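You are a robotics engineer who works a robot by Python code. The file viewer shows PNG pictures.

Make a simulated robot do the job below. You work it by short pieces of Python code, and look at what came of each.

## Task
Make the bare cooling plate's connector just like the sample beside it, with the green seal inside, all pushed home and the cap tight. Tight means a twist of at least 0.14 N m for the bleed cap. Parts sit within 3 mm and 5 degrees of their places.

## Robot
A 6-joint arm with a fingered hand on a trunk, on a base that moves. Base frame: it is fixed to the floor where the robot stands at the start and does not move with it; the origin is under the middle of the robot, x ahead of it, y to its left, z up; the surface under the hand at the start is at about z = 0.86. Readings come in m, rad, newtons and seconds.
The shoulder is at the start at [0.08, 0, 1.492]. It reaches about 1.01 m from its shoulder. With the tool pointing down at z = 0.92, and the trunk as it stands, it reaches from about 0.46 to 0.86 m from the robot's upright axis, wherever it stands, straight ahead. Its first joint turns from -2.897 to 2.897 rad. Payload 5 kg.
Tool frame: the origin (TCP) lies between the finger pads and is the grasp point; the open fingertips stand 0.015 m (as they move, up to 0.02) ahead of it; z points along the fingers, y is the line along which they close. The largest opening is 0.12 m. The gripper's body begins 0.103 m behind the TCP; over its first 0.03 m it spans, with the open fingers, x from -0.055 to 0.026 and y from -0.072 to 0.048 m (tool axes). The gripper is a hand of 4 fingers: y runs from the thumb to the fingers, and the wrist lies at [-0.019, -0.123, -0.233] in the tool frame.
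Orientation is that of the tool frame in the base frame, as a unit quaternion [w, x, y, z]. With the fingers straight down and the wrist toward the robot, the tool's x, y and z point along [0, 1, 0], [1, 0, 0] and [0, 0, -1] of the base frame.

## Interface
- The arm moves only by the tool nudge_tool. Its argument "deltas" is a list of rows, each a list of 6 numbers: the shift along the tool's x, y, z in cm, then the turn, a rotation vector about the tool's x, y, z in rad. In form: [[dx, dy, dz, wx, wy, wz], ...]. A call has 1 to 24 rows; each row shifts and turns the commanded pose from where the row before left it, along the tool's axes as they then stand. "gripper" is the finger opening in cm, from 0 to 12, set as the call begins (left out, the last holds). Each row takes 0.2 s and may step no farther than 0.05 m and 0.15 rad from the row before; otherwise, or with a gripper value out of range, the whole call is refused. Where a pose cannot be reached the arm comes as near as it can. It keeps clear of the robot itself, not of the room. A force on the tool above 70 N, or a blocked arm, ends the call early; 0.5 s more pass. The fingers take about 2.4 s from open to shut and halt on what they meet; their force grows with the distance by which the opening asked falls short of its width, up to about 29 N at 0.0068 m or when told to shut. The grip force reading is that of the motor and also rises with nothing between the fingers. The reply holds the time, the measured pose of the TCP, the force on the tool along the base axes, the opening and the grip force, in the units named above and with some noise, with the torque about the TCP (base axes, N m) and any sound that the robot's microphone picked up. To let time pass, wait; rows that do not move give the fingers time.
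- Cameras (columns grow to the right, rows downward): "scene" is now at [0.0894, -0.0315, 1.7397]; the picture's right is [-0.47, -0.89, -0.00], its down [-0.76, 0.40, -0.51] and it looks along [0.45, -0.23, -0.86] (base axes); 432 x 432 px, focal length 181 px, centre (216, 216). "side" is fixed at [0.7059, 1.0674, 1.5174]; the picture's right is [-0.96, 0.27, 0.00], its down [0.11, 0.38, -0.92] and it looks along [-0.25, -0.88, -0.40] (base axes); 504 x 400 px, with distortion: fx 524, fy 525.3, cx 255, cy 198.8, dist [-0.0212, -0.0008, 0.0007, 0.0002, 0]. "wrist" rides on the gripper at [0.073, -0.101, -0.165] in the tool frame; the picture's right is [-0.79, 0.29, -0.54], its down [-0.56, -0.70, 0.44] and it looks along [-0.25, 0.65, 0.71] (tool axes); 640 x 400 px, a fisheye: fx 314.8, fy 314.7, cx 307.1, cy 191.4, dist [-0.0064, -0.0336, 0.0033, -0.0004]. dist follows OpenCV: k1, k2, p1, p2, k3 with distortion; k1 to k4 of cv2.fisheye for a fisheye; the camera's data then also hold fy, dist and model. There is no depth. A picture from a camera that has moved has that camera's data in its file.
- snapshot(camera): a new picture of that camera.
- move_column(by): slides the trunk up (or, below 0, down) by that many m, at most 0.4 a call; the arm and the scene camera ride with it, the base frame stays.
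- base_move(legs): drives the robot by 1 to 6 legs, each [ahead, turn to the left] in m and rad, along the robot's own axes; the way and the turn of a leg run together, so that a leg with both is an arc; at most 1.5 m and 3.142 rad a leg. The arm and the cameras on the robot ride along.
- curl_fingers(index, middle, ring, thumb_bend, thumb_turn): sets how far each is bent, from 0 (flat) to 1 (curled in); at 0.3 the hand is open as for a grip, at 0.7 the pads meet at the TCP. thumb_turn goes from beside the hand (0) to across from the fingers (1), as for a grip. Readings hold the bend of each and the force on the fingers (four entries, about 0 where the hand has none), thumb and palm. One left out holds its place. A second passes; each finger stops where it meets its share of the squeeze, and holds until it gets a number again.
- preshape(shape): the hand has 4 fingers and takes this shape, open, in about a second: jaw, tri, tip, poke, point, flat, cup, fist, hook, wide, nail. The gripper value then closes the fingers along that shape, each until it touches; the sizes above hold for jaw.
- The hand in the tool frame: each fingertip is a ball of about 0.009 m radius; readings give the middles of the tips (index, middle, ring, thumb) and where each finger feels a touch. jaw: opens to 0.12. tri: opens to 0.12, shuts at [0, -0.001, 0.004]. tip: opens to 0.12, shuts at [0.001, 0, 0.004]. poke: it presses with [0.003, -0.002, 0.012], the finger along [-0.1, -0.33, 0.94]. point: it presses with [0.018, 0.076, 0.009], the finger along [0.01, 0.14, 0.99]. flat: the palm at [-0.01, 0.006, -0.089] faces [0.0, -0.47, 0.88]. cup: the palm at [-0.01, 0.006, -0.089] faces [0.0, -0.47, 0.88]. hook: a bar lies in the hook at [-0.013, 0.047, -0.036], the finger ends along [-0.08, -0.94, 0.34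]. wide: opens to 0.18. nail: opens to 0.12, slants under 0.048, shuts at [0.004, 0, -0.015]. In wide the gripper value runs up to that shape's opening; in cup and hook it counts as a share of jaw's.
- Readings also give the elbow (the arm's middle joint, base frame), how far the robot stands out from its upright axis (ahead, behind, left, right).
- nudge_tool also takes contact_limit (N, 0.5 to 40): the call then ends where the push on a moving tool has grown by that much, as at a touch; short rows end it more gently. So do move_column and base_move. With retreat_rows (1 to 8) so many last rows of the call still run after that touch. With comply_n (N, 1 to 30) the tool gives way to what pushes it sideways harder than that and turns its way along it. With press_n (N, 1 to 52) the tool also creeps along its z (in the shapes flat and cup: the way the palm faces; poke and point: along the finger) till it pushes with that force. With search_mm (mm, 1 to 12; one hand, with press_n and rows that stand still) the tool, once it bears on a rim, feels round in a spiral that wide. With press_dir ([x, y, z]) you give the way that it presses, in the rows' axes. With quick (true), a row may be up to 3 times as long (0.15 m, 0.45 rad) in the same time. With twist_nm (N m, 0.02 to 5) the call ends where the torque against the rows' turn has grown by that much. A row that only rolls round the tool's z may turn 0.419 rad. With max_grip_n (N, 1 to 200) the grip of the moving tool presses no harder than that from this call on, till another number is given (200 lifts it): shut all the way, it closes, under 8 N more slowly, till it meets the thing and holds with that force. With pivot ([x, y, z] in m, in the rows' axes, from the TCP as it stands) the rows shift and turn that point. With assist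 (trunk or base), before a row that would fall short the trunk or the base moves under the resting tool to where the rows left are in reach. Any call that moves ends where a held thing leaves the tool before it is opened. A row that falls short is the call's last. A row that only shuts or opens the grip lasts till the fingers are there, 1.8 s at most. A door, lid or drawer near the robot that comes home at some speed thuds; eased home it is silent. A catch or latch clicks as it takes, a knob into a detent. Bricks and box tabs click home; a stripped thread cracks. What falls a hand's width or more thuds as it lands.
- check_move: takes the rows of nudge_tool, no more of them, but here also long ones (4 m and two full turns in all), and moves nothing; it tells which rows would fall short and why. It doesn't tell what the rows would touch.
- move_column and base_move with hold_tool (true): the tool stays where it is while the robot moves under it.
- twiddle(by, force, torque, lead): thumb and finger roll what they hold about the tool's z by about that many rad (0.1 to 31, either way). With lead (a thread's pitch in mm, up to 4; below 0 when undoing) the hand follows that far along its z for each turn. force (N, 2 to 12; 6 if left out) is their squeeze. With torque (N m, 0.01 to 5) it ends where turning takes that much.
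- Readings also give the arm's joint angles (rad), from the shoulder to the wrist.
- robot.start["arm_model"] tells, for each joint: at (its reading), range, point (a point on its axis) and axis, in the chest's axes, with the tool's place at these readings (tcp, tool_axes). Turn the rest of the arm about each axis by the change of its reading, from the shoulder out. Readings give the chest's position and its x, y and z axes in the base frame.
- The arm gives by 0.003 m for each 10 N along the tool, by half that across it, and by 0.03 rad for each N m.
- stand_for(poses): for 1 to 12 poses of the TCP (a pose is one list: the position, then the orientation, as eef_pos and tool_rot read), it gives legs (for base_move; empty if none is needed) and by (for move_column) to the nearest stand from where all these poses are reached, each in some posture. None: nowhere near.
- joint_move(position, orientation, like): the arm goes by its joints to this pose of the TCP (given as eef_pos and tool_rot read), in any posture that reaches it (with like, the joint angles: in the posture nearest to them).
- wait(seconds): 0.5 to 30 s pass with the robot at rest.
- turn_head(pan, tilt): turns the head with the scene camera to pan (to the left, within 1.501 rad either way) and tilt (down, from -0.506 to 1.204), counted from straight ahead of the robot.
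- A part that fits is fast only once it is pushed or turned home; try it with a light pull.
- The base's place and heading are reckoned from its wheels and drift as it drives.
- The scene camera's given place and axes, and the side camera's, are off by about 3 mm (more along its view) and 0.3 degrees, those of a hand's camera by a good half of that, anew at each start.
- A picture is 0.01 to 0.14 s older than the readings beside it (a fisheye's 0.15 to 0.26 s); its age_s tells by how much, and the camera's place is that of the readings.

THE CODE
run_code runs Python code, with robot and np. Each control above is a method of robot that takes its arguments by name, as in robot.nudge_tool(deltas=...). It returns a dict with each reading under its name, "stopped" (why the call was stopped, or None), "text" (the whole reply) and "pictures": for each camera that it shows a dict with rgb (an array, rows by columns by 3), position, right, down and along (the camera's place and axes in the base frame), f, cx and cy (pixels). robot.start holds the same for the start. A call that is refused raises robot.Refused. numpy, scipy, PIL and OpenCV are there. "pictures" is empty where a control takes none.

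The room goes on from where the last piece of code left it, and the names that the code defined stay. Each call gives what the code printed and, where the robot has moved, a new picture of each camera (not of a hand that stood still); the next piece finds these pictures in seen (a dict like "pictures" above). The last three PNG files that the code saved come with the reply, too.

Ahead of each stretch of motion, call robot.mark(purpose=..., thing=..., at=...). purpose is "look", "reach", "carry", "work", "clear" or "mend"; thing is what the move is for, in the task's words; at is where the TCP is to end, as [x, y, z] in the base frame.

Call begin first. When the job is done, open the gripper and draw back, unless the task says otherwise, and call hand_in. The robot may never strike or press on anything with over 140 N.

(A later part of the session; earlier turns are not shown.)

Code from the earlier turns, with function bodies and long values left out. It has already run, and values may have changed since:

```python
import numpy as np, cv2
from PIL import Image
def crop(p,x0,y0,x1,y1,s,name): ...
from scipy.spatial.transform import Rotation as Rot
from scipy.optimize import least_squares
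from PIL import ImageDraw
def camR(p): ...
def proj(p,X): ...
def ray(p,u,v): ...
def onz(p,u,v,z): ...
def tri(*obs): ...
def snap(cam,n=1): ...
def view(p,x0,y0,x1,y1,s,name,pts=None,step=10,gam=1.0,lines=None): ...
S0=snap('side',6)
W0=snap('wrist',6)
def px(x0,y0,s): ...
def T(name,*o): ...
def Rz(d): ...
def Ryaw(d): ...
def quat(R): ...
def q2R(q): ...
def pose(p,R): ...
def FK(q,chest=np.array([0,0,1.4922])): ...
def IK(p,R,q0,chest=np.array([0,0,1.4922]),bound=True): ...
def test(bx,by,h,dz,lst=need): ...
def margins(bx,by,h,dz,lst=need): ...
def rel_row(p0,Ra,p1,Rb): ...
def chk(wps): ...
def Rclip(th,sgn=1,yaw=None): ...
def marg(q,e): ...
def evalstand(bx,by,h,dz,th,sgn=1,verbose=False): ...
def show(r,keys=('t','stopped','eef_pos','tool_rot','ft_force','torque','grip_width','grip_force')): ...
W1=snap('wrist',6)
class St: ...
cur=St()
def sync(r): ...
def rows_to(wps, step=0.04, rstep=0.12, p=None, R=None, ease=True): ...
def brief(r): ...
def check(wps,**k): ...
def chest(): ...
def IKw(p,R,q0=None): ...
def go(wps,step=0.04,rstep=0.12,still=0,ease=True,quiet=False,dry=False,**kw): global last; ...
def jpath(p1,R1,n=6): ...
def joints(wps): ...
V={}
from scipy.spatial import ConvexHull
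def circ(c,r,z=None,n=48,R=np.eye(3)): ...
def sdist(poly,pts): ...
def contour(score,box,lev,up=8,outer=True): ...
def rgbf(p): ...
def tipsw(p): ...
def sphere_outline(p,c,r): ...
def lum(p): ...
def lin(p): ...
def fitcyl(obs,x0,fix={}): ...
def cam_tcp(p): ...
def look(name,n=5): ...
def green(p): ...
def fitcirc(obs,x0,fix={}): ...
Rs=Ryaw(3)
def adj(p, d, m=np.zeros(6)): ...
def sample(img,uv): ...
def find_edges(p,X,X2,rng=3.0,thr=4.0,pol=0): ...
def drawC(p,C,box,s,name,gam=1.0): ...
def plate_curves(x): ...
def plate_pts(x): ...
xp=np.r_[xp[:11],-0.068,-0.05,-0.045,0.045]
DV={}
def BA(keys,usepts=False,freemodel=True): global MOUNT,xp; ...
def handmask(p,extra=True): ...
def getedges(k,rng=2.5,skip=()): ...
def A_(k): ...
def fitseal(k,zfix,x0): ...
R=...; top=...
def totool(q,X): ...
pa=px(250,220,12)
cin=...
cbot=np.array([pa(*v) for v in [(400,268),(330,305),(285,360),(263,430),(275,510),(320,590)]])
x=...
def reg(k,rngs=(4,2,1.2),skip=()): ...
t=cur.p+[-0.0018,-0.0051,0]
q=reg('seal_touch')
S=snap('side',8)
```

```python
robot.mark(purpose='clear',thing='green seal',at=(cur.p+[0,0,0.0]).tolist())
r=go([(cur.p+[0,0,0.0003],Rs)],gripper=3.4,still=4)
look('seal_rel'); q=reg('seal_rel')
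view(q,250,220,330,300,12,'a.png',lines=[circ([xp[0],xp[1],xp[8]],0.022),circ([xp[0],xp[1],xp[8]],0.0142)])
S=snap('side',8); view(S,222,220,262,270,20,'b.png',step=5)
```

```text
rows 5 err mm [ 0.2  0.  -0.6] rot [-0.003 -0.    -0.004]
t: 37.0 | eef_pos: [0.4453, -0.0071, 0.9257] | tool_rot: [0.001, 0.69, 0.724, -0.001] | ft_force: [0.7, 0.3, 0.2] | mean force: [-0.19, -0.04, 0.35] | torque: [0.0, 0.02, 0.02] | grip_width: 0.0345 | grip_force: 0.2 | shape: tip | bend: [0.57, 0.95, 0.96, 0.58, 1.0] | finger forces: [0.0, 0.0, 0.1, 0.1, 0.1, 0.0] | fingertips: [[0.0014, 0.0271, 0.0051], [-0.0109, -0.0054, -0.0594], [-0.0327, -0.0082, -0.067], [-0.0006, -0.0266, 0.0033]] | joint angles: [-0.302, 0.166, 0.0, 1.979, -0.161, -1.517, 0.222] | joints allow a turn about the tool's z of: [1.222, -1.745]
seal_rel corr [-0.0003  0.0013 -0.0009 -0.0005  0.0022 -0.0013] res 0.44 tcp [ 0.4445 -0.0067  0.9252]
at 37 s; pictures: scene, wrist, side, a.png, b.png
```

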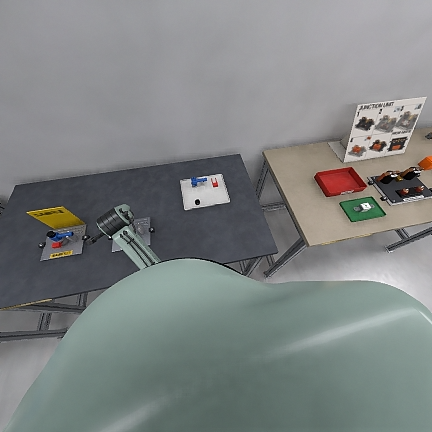

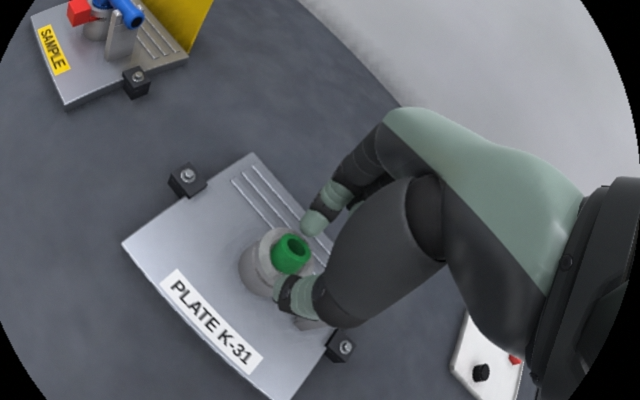

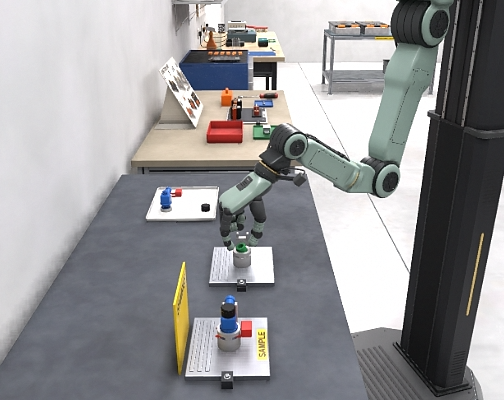

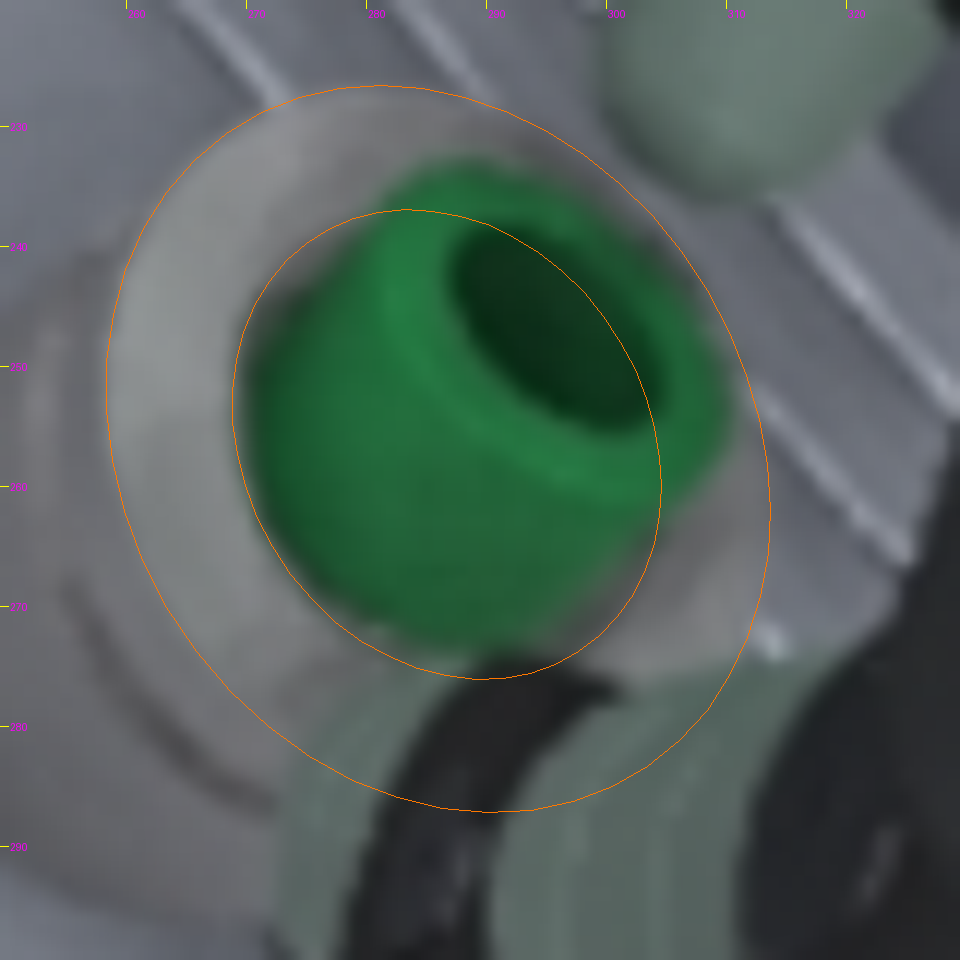

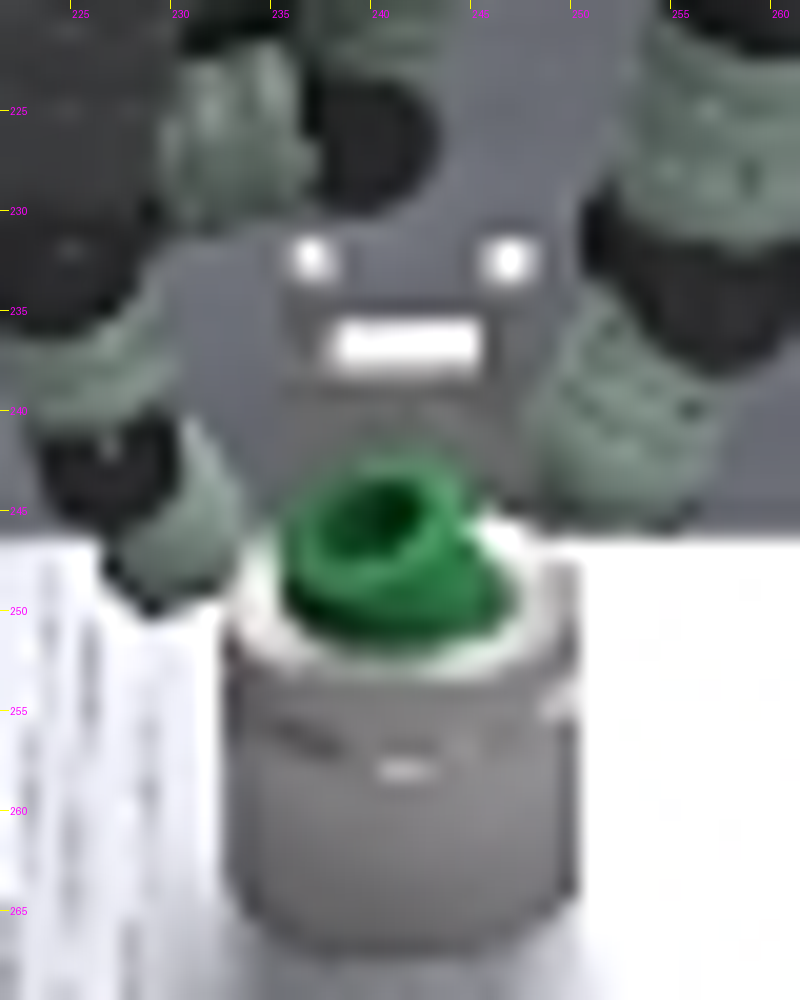

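```python
# register the side camera to this stand, using the port and the plate
S1=snap('side',8)
def sideadj(S,d):
    q=dict(S); q['position']=S['position']+d[:3]; A=camR(S)@Rot.from_rotvec(d[3:]).as_matrix().T; q['right'],q['down'],q['along']=A; return q
P=plate_pts(xp); sb=px(200,220,11)
obs=dict(fl=sb(98,692),fr=sb(157,297),nr=sb(791,296),nl=sb(817,691),c=sb(464,325))
s=least_squares(lambda d:np.r_[np.concatenate([(proj(sideadj(S0,d),P[k])[0]-uv)/0.3 for k,uv in obs.items()]),d[:3]/0.008,d[3:]/0.006],np.zeros(6),x_scale=1e-3); DS=s.x; print(DS,s.fun[:10]*0.3)
SQ=sideadj(S1,DS)
q=A_('seal_rel'); pa=px(250,220,12)
c=contour(green(q),(265,228,318,280),24); c=c[c[:,1]<270]
cin=np.array([pa(*v) for v in [(490,222),(452,255),(455,315),(500,380),(560,420),(625,432),(665,400),(655,340),(610,280),(545,235)]])
ps=px(222,220,20)
cs=np.array([ps(*v) for v in [(400,458),(330,480),(288,540),(285,590),(460,480),(505,600)]]); cs_in=np.array([ps(*v) for v in [(385,480),(335,505),(322,545),(365,560),(420,520),(420,490)]])
def mod(x):
    R=Rot.from_rotvec([x[3],x[4],0]).as_matrix(); return x[:3],R
def f(x):
    t,R=mod(x); cyl=np.r_[circ(t,0.012,R=R),circ(t-R[:,2]*0.0153,0.012,R=R)]
    return np.r_[sdist(proj(q,cyl),c)*0.5,sdist(proj(q,circ(t,0.0076,R=R)),cin),sdist(proj(SQ,cyl),cs),sdist(proj(SQ,circ(t,0.0076,R=R)),cs_in)]
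s=least_squares(f,[0.448,0,0.918,-0.2,0.4],loss='soft_l1',f_scale=0.4,x_scale=1e-3); t,R=mod(s.x)
print('top',t,'rel',t-[xp[0],xp[1],xp[8]],'axis',R[:,2],np.degrees(np.arccos(R[2,2])),np.degrees(np.arctan2(R[1,2],R[0,2])),'bottom rel',t-R[:,2]*0.0153-[xp[0],xp[1],xp[8]])
L=[circ(t,0.012,R=R),circ(t,0.0076,R=R),circ(t-R[:,2]*0.0153,0.012,R=R)]
view(q,250,220,330,300,12,'a.png',lines=L); view(SQ,222,220,262,270,20,'b.png',step=5,lines=L+[circ([xp[0],xp[1],xp[8]],0.022)])
view(A_('seal2_lo'),150,45,245,145,11,'c.png')
```

```text
[ 0.0035 -0.0033 -0.0017  0.0011 -0.0014  0.0025] [ 0.0324 -0.1182 -0.0661 -0.0343  0.0991 -0.0302 -0.0071 -0.1222 -0.0717  0.3149]
top [ 0.4486 -0.0015  0.9194] rel [0.0046 0.0004 0.0093] axis [0.3783 0.0781 0.9224] 22.72245689358158 11.658937608873227 bottom rel [-0.0012 -0.0007 -0.0048]
at 37 s; pictures: a.png, b.png, c.png
```

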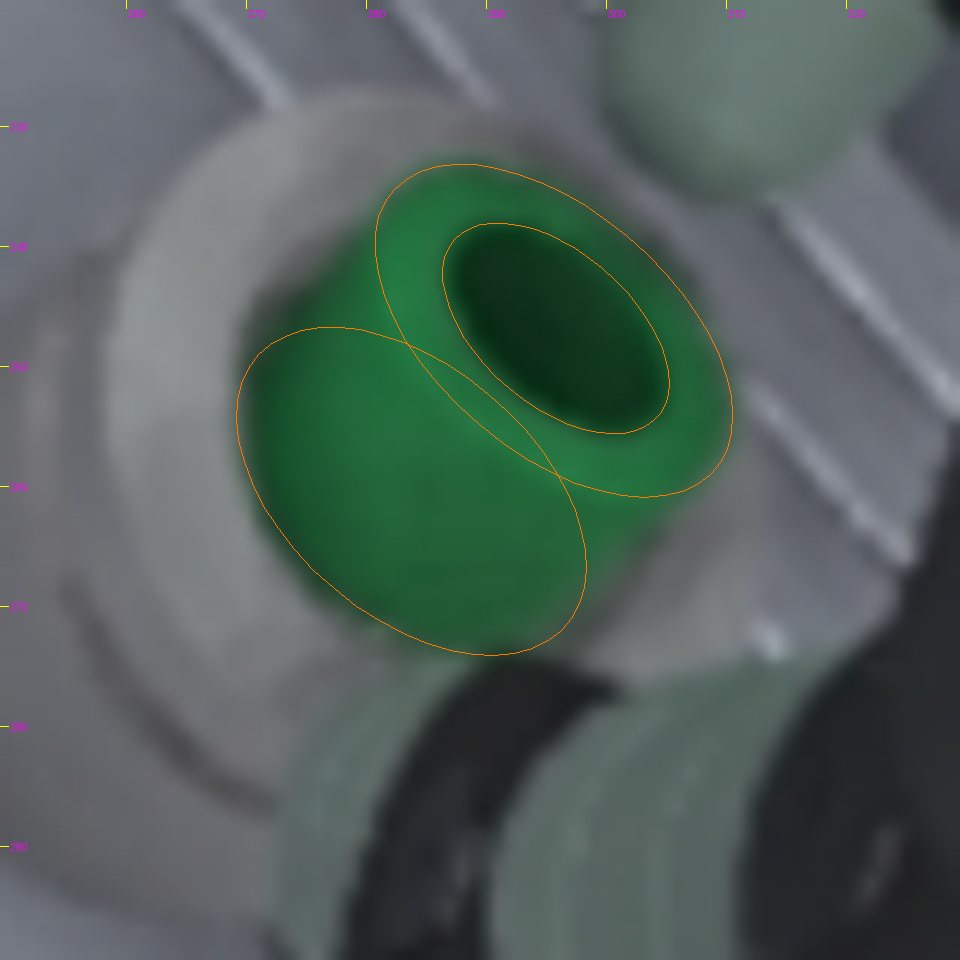

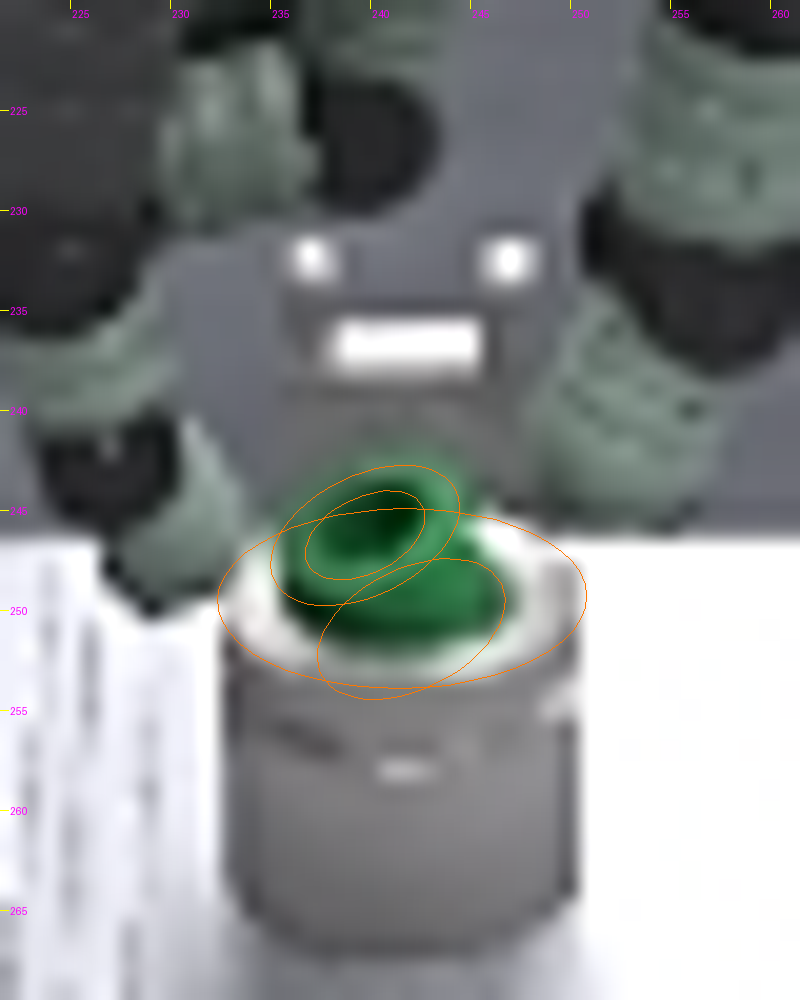

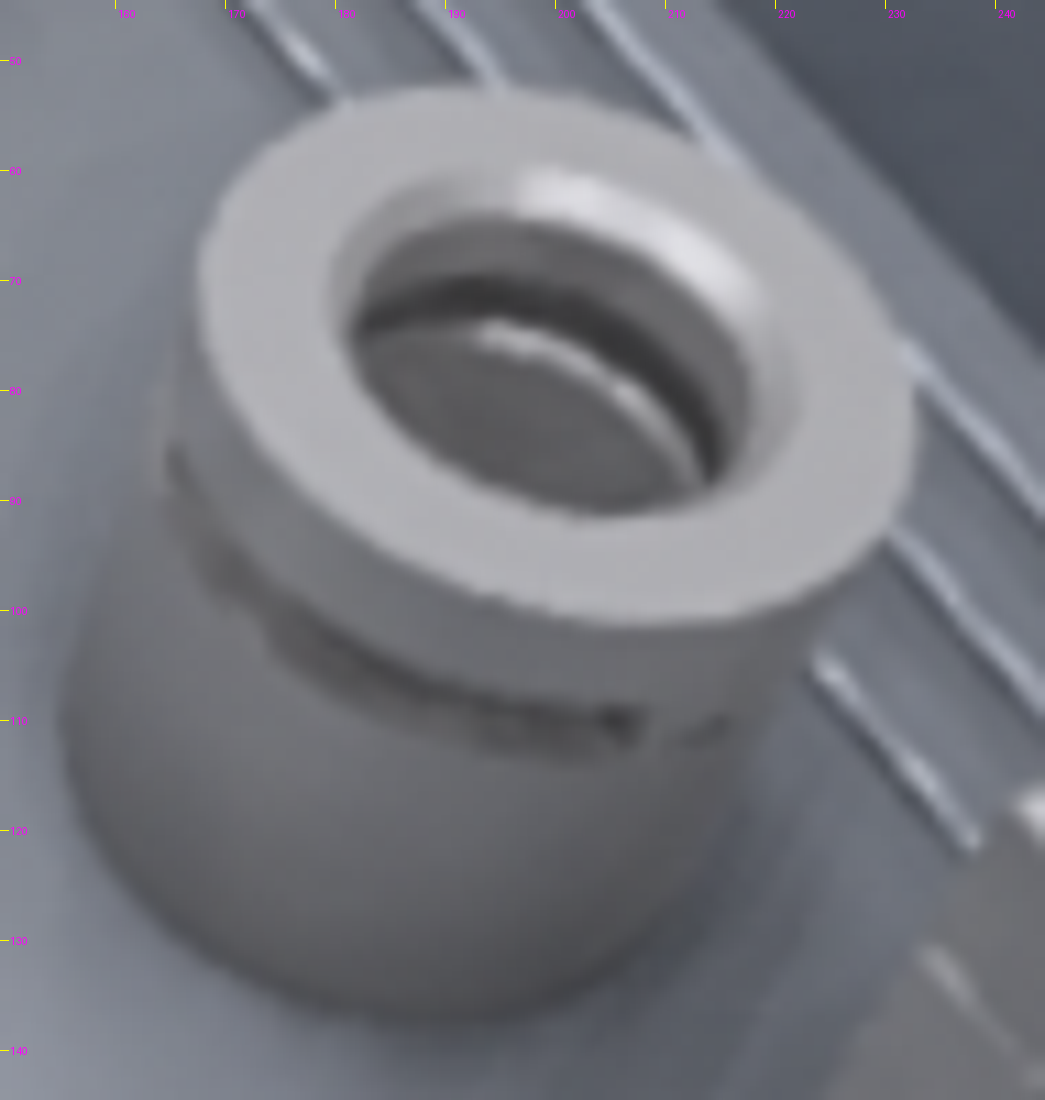

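```python
q=A_('seal_rel'); off=cur.p-q['tcp']; print('cmd-true',off)
PC=np.array([xp[0],xp[1],xp[8]])
idx_t=np.array([0.0024,0.0271,0.0051])
def tcp_for_index(rel): return PC+np.array(rel)-Rs@idx_t+off
robot.mark(purpose='mend',thing='green seal',at=tcp_for_index([-0.0015,0,0.0185]).tolist())
r=go([(cur.p+[0,0.002,0.0095],Rs),(tcp_for_index([0.007,0.001,0.0195]),Rs)],step=0.008,ease=False)
r=go([(tcp_for_index([-0.0015,-0.0003,0.0182]),Rs)],step=0.0012,ease=False,contact_limit=4,still=1)
look('seal_fix'); q=reg('seal_fix')
view(q,250,190,350,290,10,'a.png',lines=[circ(PC,0.022),circ(PC,0.0142)])
S=snap('side',8); view(S,222,220,262,270,20,'b.png',step=5)
```

```text
cmd-true [ 0.0006 -0.0004  0.0011]
rows 4 err mm [ 0.2  2.1 -0.8] rot [-0.001 -0.001 -0.004]
t: 38.2 | eef_pos: [0.4249, -0.0031, 0.9351] | tool_rot: [0.001, 0.69, 0.724, 0.0] | ft_force: [0.1, -0.8, 0.5] | torque: [0.02, -0.02, 0.02] | grip_width: 0.0344 | grip_force: 0.0 | shape: tip | bend: [0.57, 0.93, 0.95, 0.58, 1.0] | finger forces: [0.0, 0.0, 0.1, 0.1, 0.1, 0.0] | fingertips: [[0.0005, 0.0258, 0.0042], [-0.0116, -0.0054, -0.0567], [-0.0324, -0.0077, -0.0647], [-0.0006, -0.0266, 0.0033]] | joint angles: [-0.325, 0.134, 0.0, 2.051, -0.173, -1.559, 0.234] | joints allow a turn about the tool's z of: [1.047, -1.745]
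rows 9 err mm [-0.4 -0.5 -0.9] rot [-0.006 -0.006 -0.004]
t: 41.0 | eef_pos: [0.4158, -0.007, 0.9337] | tool_rot: [0.004, 0.69, 0.724, 0.0] | ft_force: [-0.5, 0.6, 0.1] | torque: [0.01, 0.03, -0.01] | grip_width: 0.0318 | grip_force: 0.0 | shape: tip | bend: [0.6, 0.93, 0.95, 0.58, 1.0] | finger forces: [0.0, 0.0, 0.1, 0.0, 0.1, 0.1] | fingertips: [[0.0013, 0.0229, 0.0052], [-0.0116, -0.0054, -0.0567], [-0.0324, -0.0077, -0.0647], [-0.0006, -0.0266, 0.0033]] | joint angles: [-0.33, 0.112, 0.0, 2.075, -0.176, -1.559, 0.236] | joints allow a turn about the tool's z of: [1.047, -1.571] | stopped in row 9: the force on the tool changed by as much as was asked; the commanded pose now lies on the row's line, as far along as the tool got
seal_fix corr [-0.0001  0.0002 -0.0007 -0.0006  0.0009 -0.0018] res 0.5 tcp [ 0.4165 -0.006   0.9339]
at 41 s; pictures: scene, wrist, side, a.png, b.png
```

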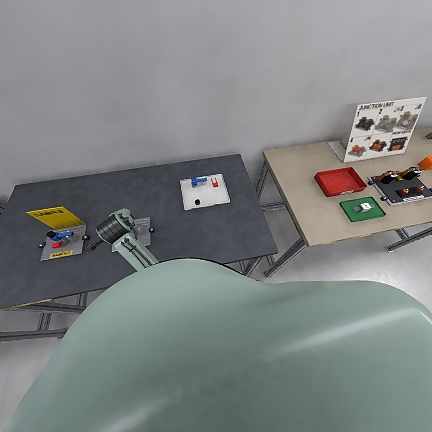

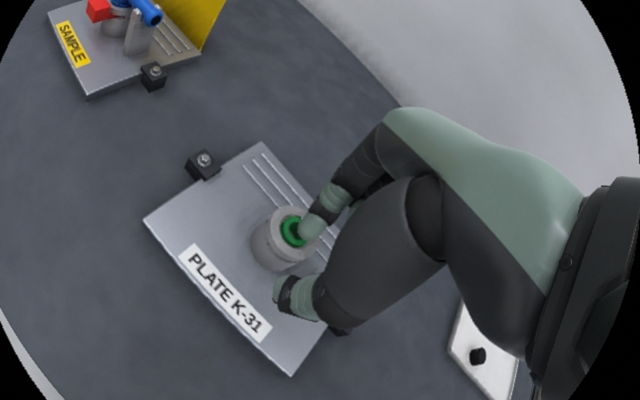

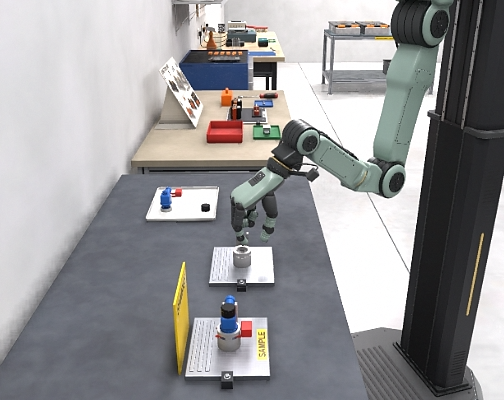

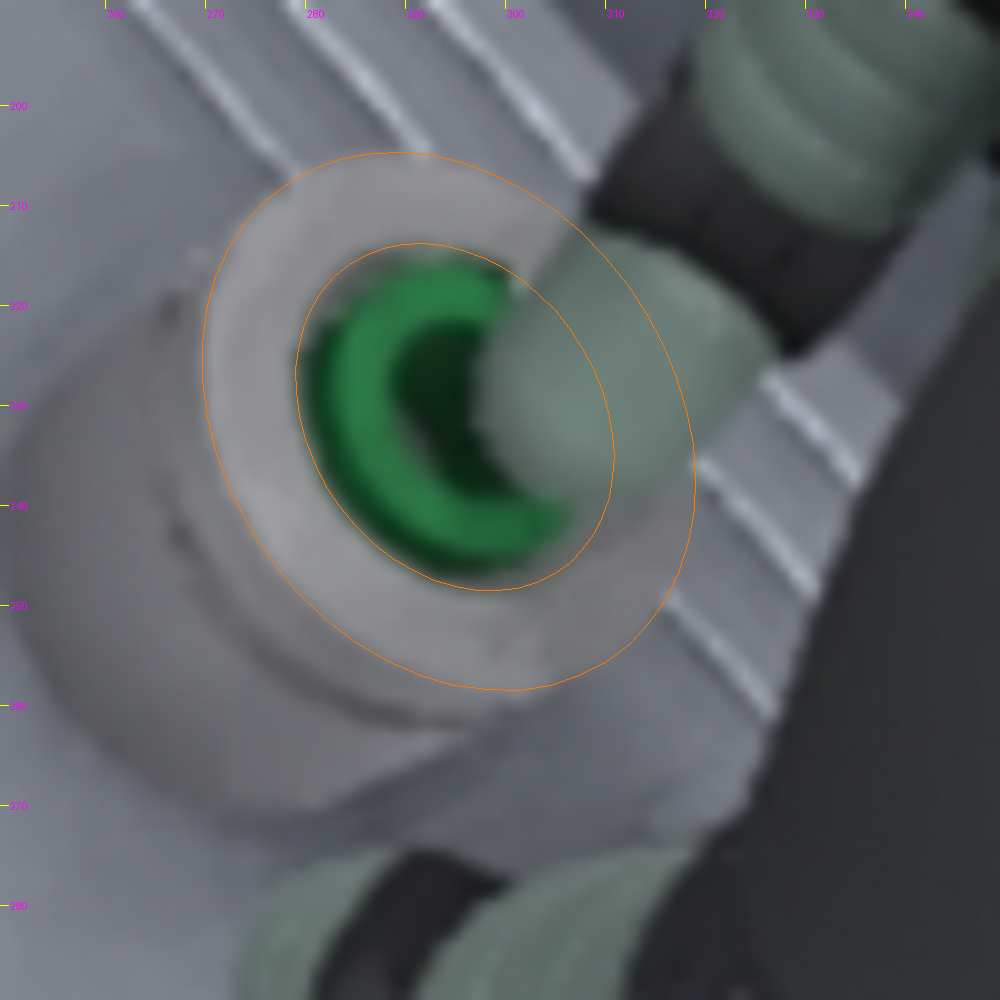

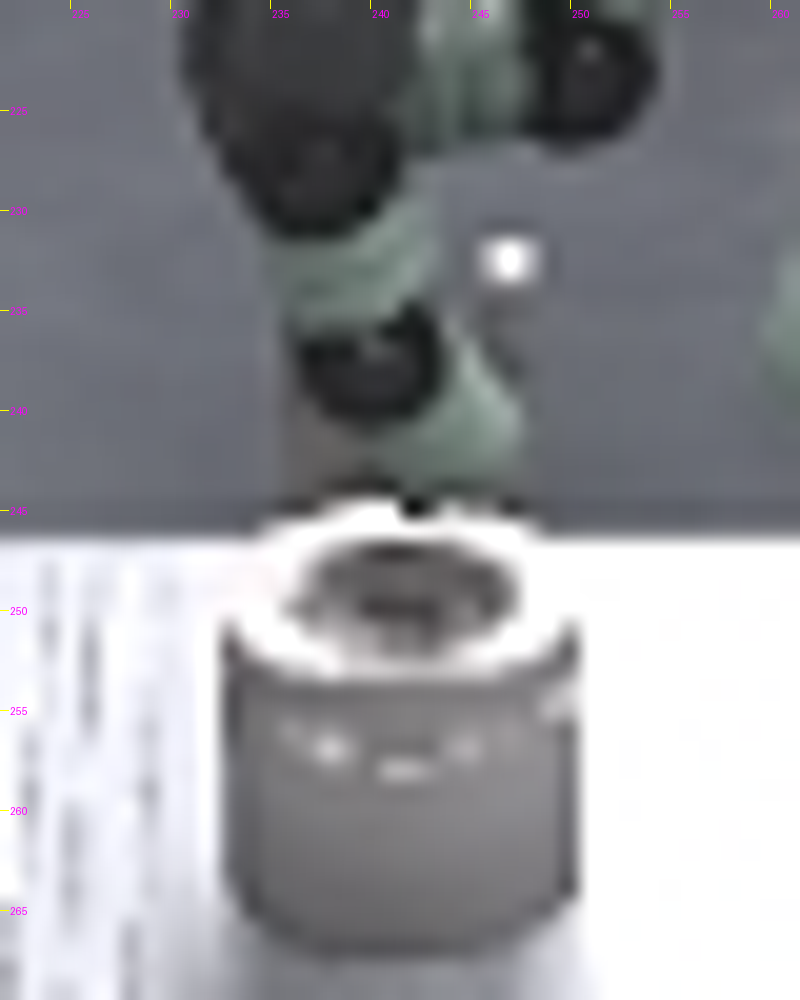

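```python
r=robot.wait(seconds=0.6); last=r
look('seal_in'); q=reg('seal_in')
view(q,250,190,350,290,10,'a.png',gam=0.7,lines=[circ(PC,0.0142)])
```

```text
seal_in corr [-0.0004  0.0005 -0.0007 -0.001   0.0011 -0.0014] res 0.52 tcp [ 0.4165 -0.0056  0.9343]
at 42 s; pictures: scene, wrist, side, a.png
```

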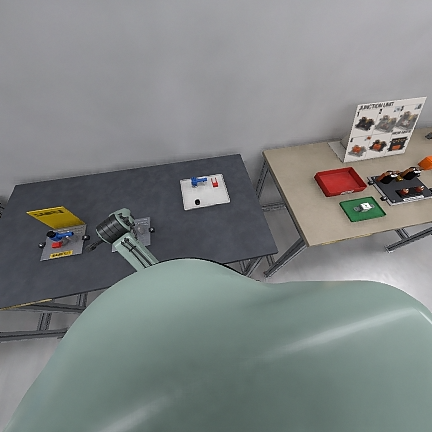

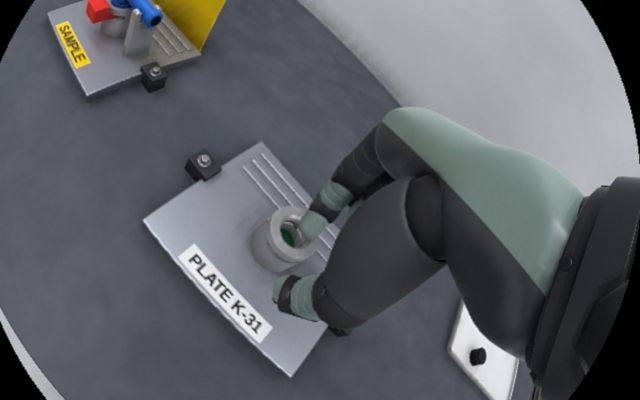

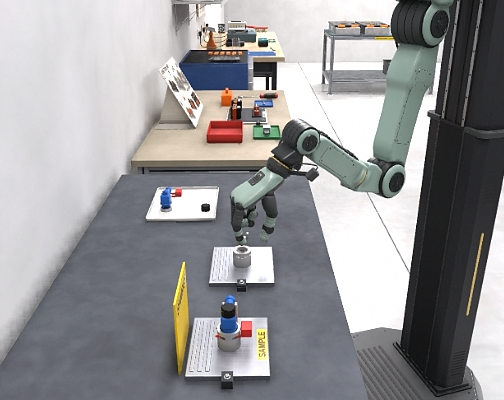

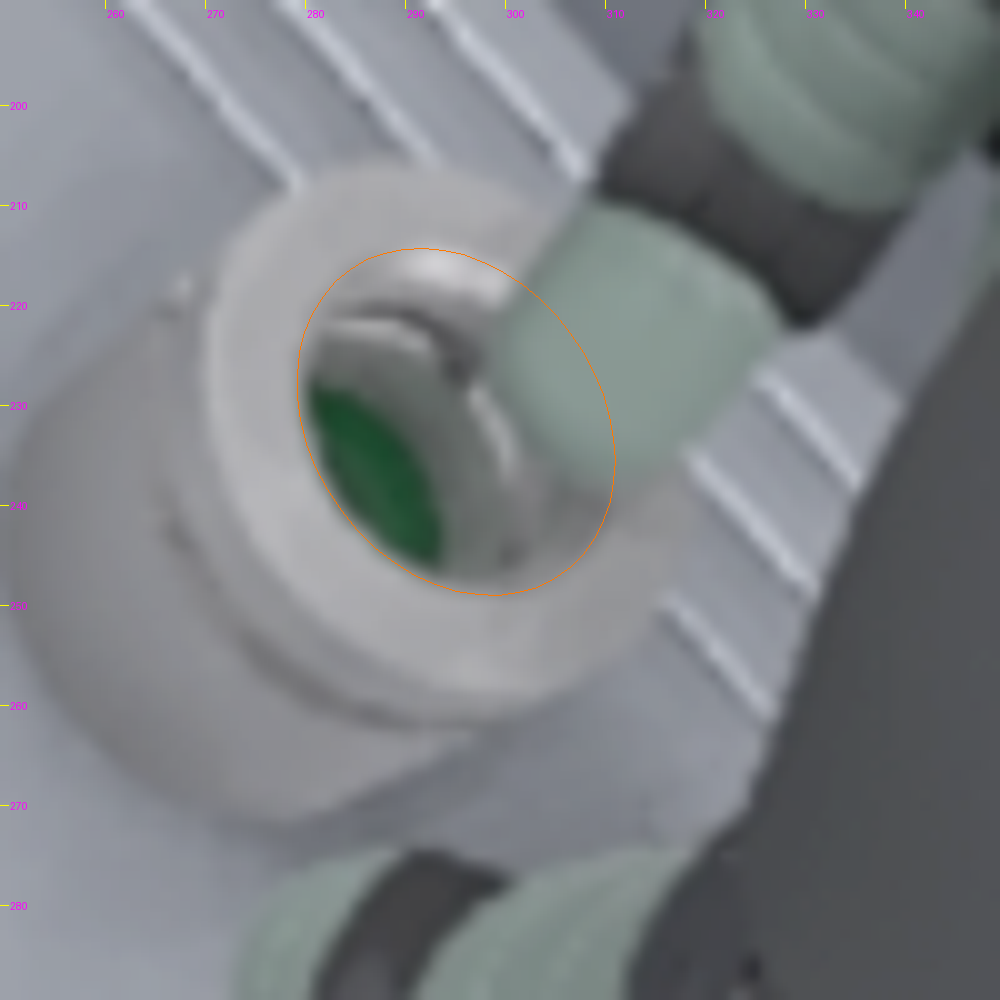

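```python
pa=px(250,190,10)
e=np.array([pa(*v) for v in [(335,385),(370,400),(405,440),(430,490),(441,535)]])
s=least_squares(lambda x:sdist(proj(q,circ([xp[0],xp[1],x[0]],0.012)),e),[0.89],x_scale=1e-3); print(s.x,xp[8]-s.x,s.fun)
view(q,270,205,320,255,16,'a.png',gam=0.6,lines=[circ([xp[0],xp[1],s.x[0]],0.012),circ([xp[0],xp[1],s.x[0]],0.0075)],step=5)
view(A_('seal_port'),55,0,160,80,10,'b.png')
view(W0,215,35,280,100,15,'c.png',gam=0.7,step=5)
```

```text
[0.8875] [0.0227] [ 0.1663  0.4451 -0.0769 -0.3357 -0.1611]
at 42 s; pictures: a.png, b.png, c.png
```

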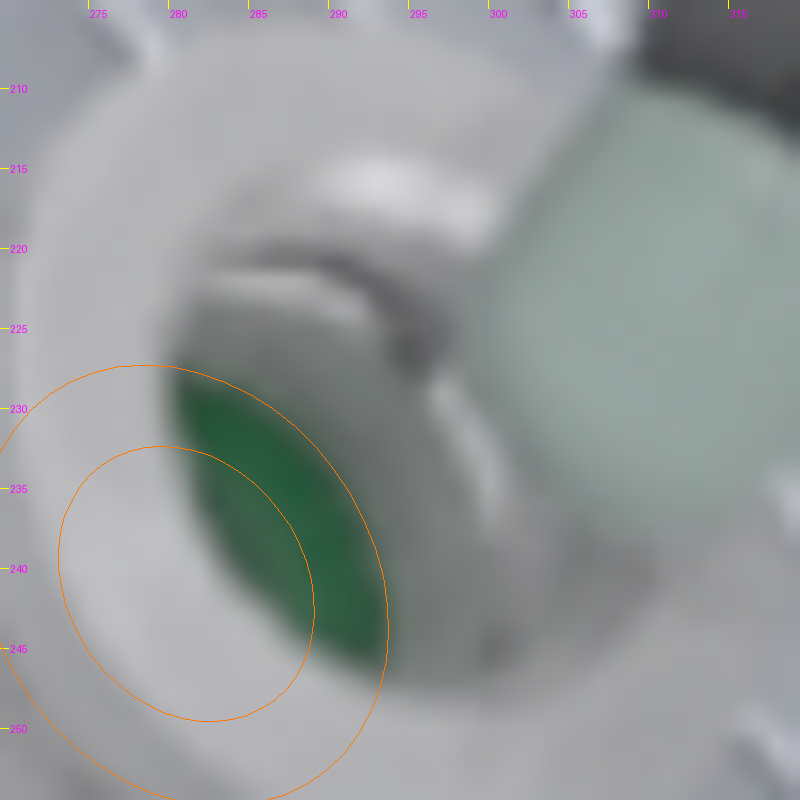

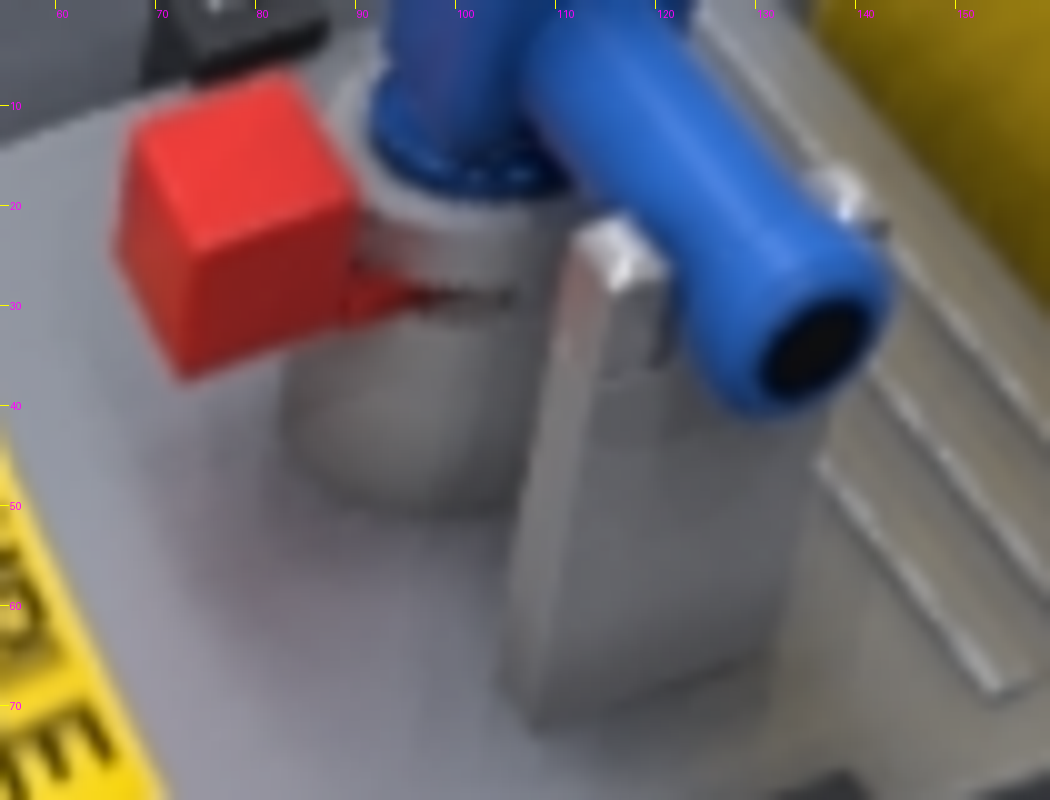

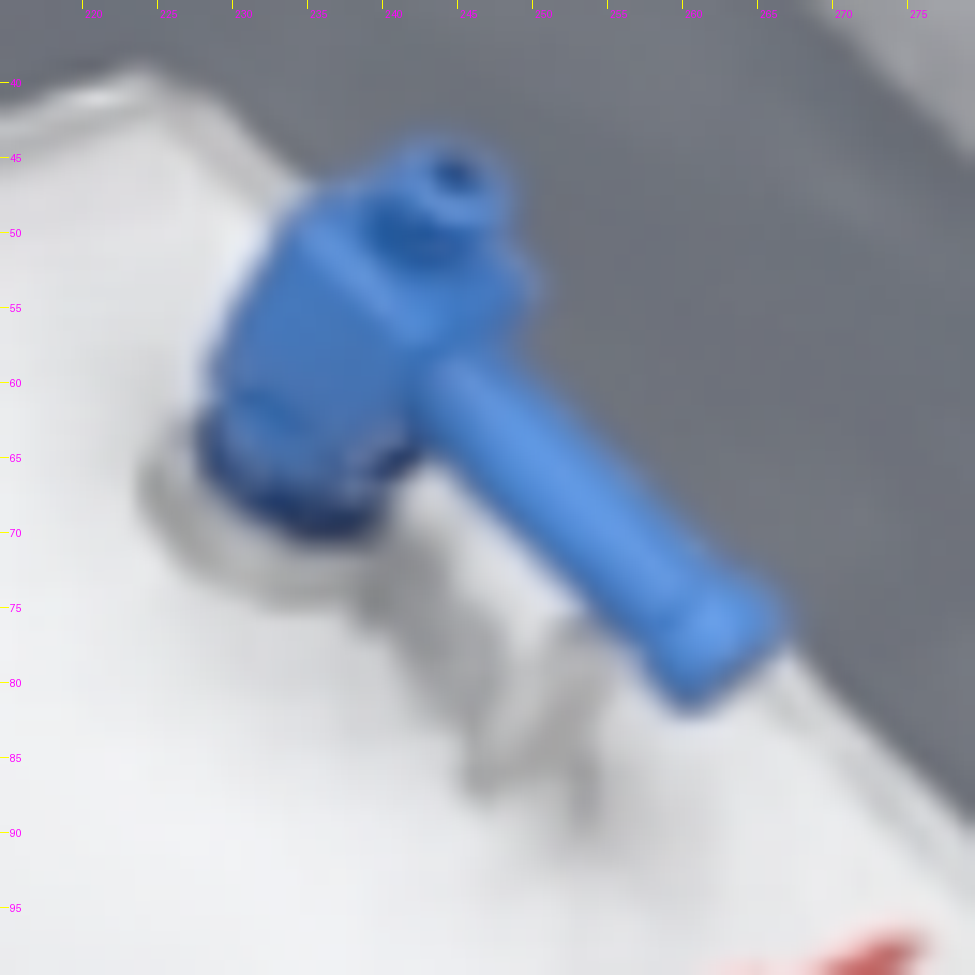

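```python
Y=np.degrees(xp[2]); av=Rz(Y)@[1,0,0]; lv=Rz(Y)@[0,1,0]
Re=Ryaw(Y)
eb=np.array([0.583,-0.385,0.906])
robot.mark(purpose='reach',thing='blue elbow',at=eb.tolist())
p=cur.p.copy()
wp=[(p+[0,0,0.02],Rs),(p+[0.005,-0.03,0.04],Ryaw(1)),(eb+0.08*lv-0.03*av+[0,0,0.065],Ryaw(Y+3)),(eb-0.018*av+[0,0,0.046],Re)]
r=go(wp,step=0.035,gripper=5.0,still=2)
W10=look('elbow_hi'); q=A_('elbow_hi')
view(q,215,170,375,330,6.5,'a.png',gam=0.7)
```

```text
rows 16 err mm [-1.4  1.3 -0.3] rot [0.    0.003 0.003]
t: 45.0 | eef_pos: [0.5643, -0.3789, 0.9517] | tool_rot: [-0.001, 0.796, 0.606, -0.001] | ft_force: [0.6, 0.6, -0.4] | mean force: [-0.06, -0.38, -0.03] | torque: [-0.02, 0.04, 0.01] | grip_width: 0.0483 | grip_force: 0.0 | shape: tip | bend: [0.52, 0.93, 0.95, 0.55, 1.0] | finger forces: [0.0, 0.0, 0.0, 0.0, 0.0, 0.0] | fingertips: [[0.0006, 0.0341, 0.0052], [-0.0116, -0.0054, -0.0567], [-0.0324, -0.0077, -0.0647], [0.0001, -0.0351, 0.0037]] | joint angles: [0.394, 0.503, 0.0, 1.543, 0.07, -1.405, -0.101] | joints allow a turn about the tool's z of: [2.094, -1.571]
at 45 s; pictures: scene, wrist, side, a.png
```

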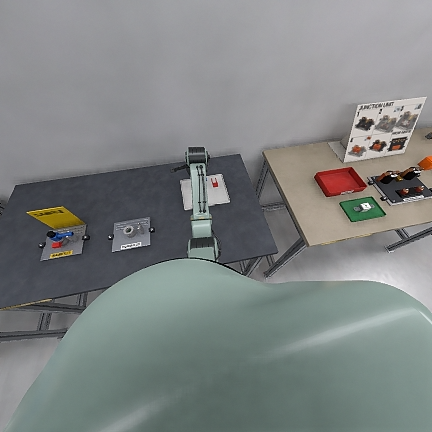

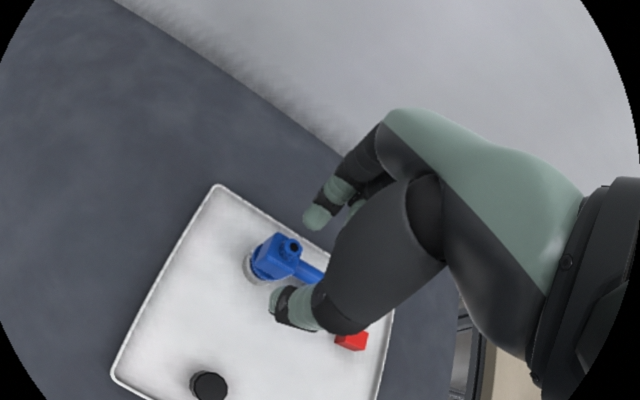

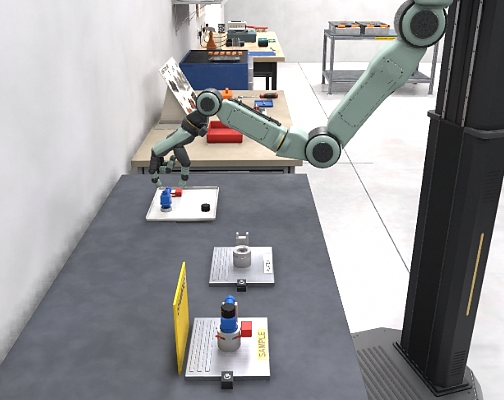

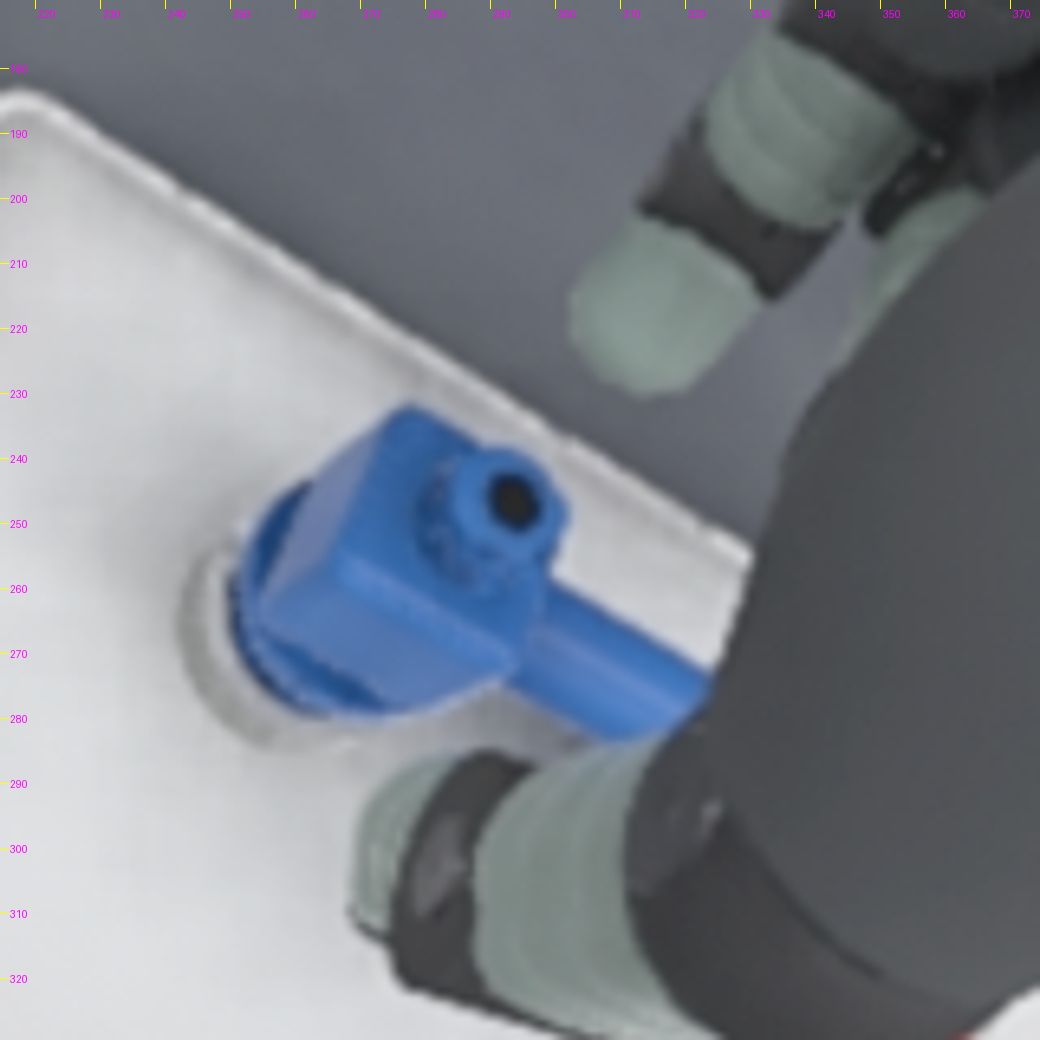

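```python
def blue(p): a=rgbf(p); return a[...,2]-a[...,0]
def red(p): a=rgbf(p); return a[...,0]-a[...,1]
def cylz(r,z0,z1,n=24):
    t=np.linspace(0,2*np.pi,n,endpoint=False); c=np.c_[r*np.cos(t),r*np.sin(t)]
    return np.r_[np.c_[c,np.full(n,z0)],np.c_[c,np.full(n,z1)]]
def cyly(r,y0,y1,z,n=24):
    t=np.linspace(0,2*np.pi,n,endpoint=False)
    return np.r_[np.c_[r*np.cos(t),np.full(n,y0),z+r*np.sin(t)],np.c_[r*np.cos(t),np.full(n,y1),z+r*np.sin(t)]]
def box(x0,x1,y0,y1,z0,z1): return np.array([[x,y,z] for x in (x0,x1) for y in (y0,y1) for z in (z0,z1)],float)
EN=['hb','zb','rf','zf','rn','zn','rs','zs','Ls','rb','Lb','rg','Lg']
e0=np.array([0.013,0.028,0.016,0.003,0.0075,0.037,0.0075,0.016,0.068,0.0095,0.008,0.0118,0.02])
def elbow_parts(e,spig=True,nip=True):
    hb,zb,rf,zf,rn,zn,rs,zs,Ls,rb,Lb,rg,Lg=e; c=0.0008
    body=np.r_[box(-hb,hb,-hb+c,hb-c,zf,zb-c),box(-hb+c,hb-c,-hb,hb,zf,zb-c),box(-hb+c,hb-c,-hb+c,hb-c,zf,zb)]
    P=[body,cylz(rf,0,zf),cyly(rs,0,-Ls,zs),cyly(rb,-Ls+Lb,-Ls,zs)]
    if nip: P.append(cylz(rn,zb,zn))
    if spig: P.append(cylz(rg,-Lg,0))
    return P
def sil_res(q,parts,t,R,c):
    return np.min([sdist(proj(q,t+P@R.T),c) for P in parts],0)
def sil_lines(q,parts,t,R):
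    out=[]
    for P in parts:
        X=t+P@R.T; h=ConvexHull(proj(q,X)); out.append(X[np.r_[h.vertices,h.vertices[0]]])
    return out
W0['tcp'],W0['R']=cam_tcp(W0); W1['tcp'],W1['R']=cam_tcp(W1); V['w0']=W0; V['w1']=W1
S2=snap('side',8); SQ=sideadj(S2,DS)
c10=contour(blue(W10),(240,225,330,290),38); c10=c10[~((c10[:,0]>306)&(c10[:,1]>280.5))&(c10[:,0]<321)]
c00=contour(blue(W0),(222,40,272,86),40)
cS=contour(blue(SQ),(155,183,175,212),45)
for nm,p,c,b in [('a.png',W10,c10,(235,220,335,295)),('b.png',W0,c00,(215,35,280,100)),('c.png',SQ,cS,(150,180,185,215))]:
    s=900/(b[2]-b[0]); view(p,*b,s,nm,step=5); im=Image.open(nm); d=ImageDraw.Draw(im)
    for u,v in c: X,Yy=(u+.5-b[0])*s,(v+.5-b[1])*s; d.ellipse([X-1.5,Yy-1.5,X+1.5,Yy+1.5],fill=(255,255,0))
    im.save(nm)
```

```text
at 45 s; pictures: a.png, b.png, c.png
```

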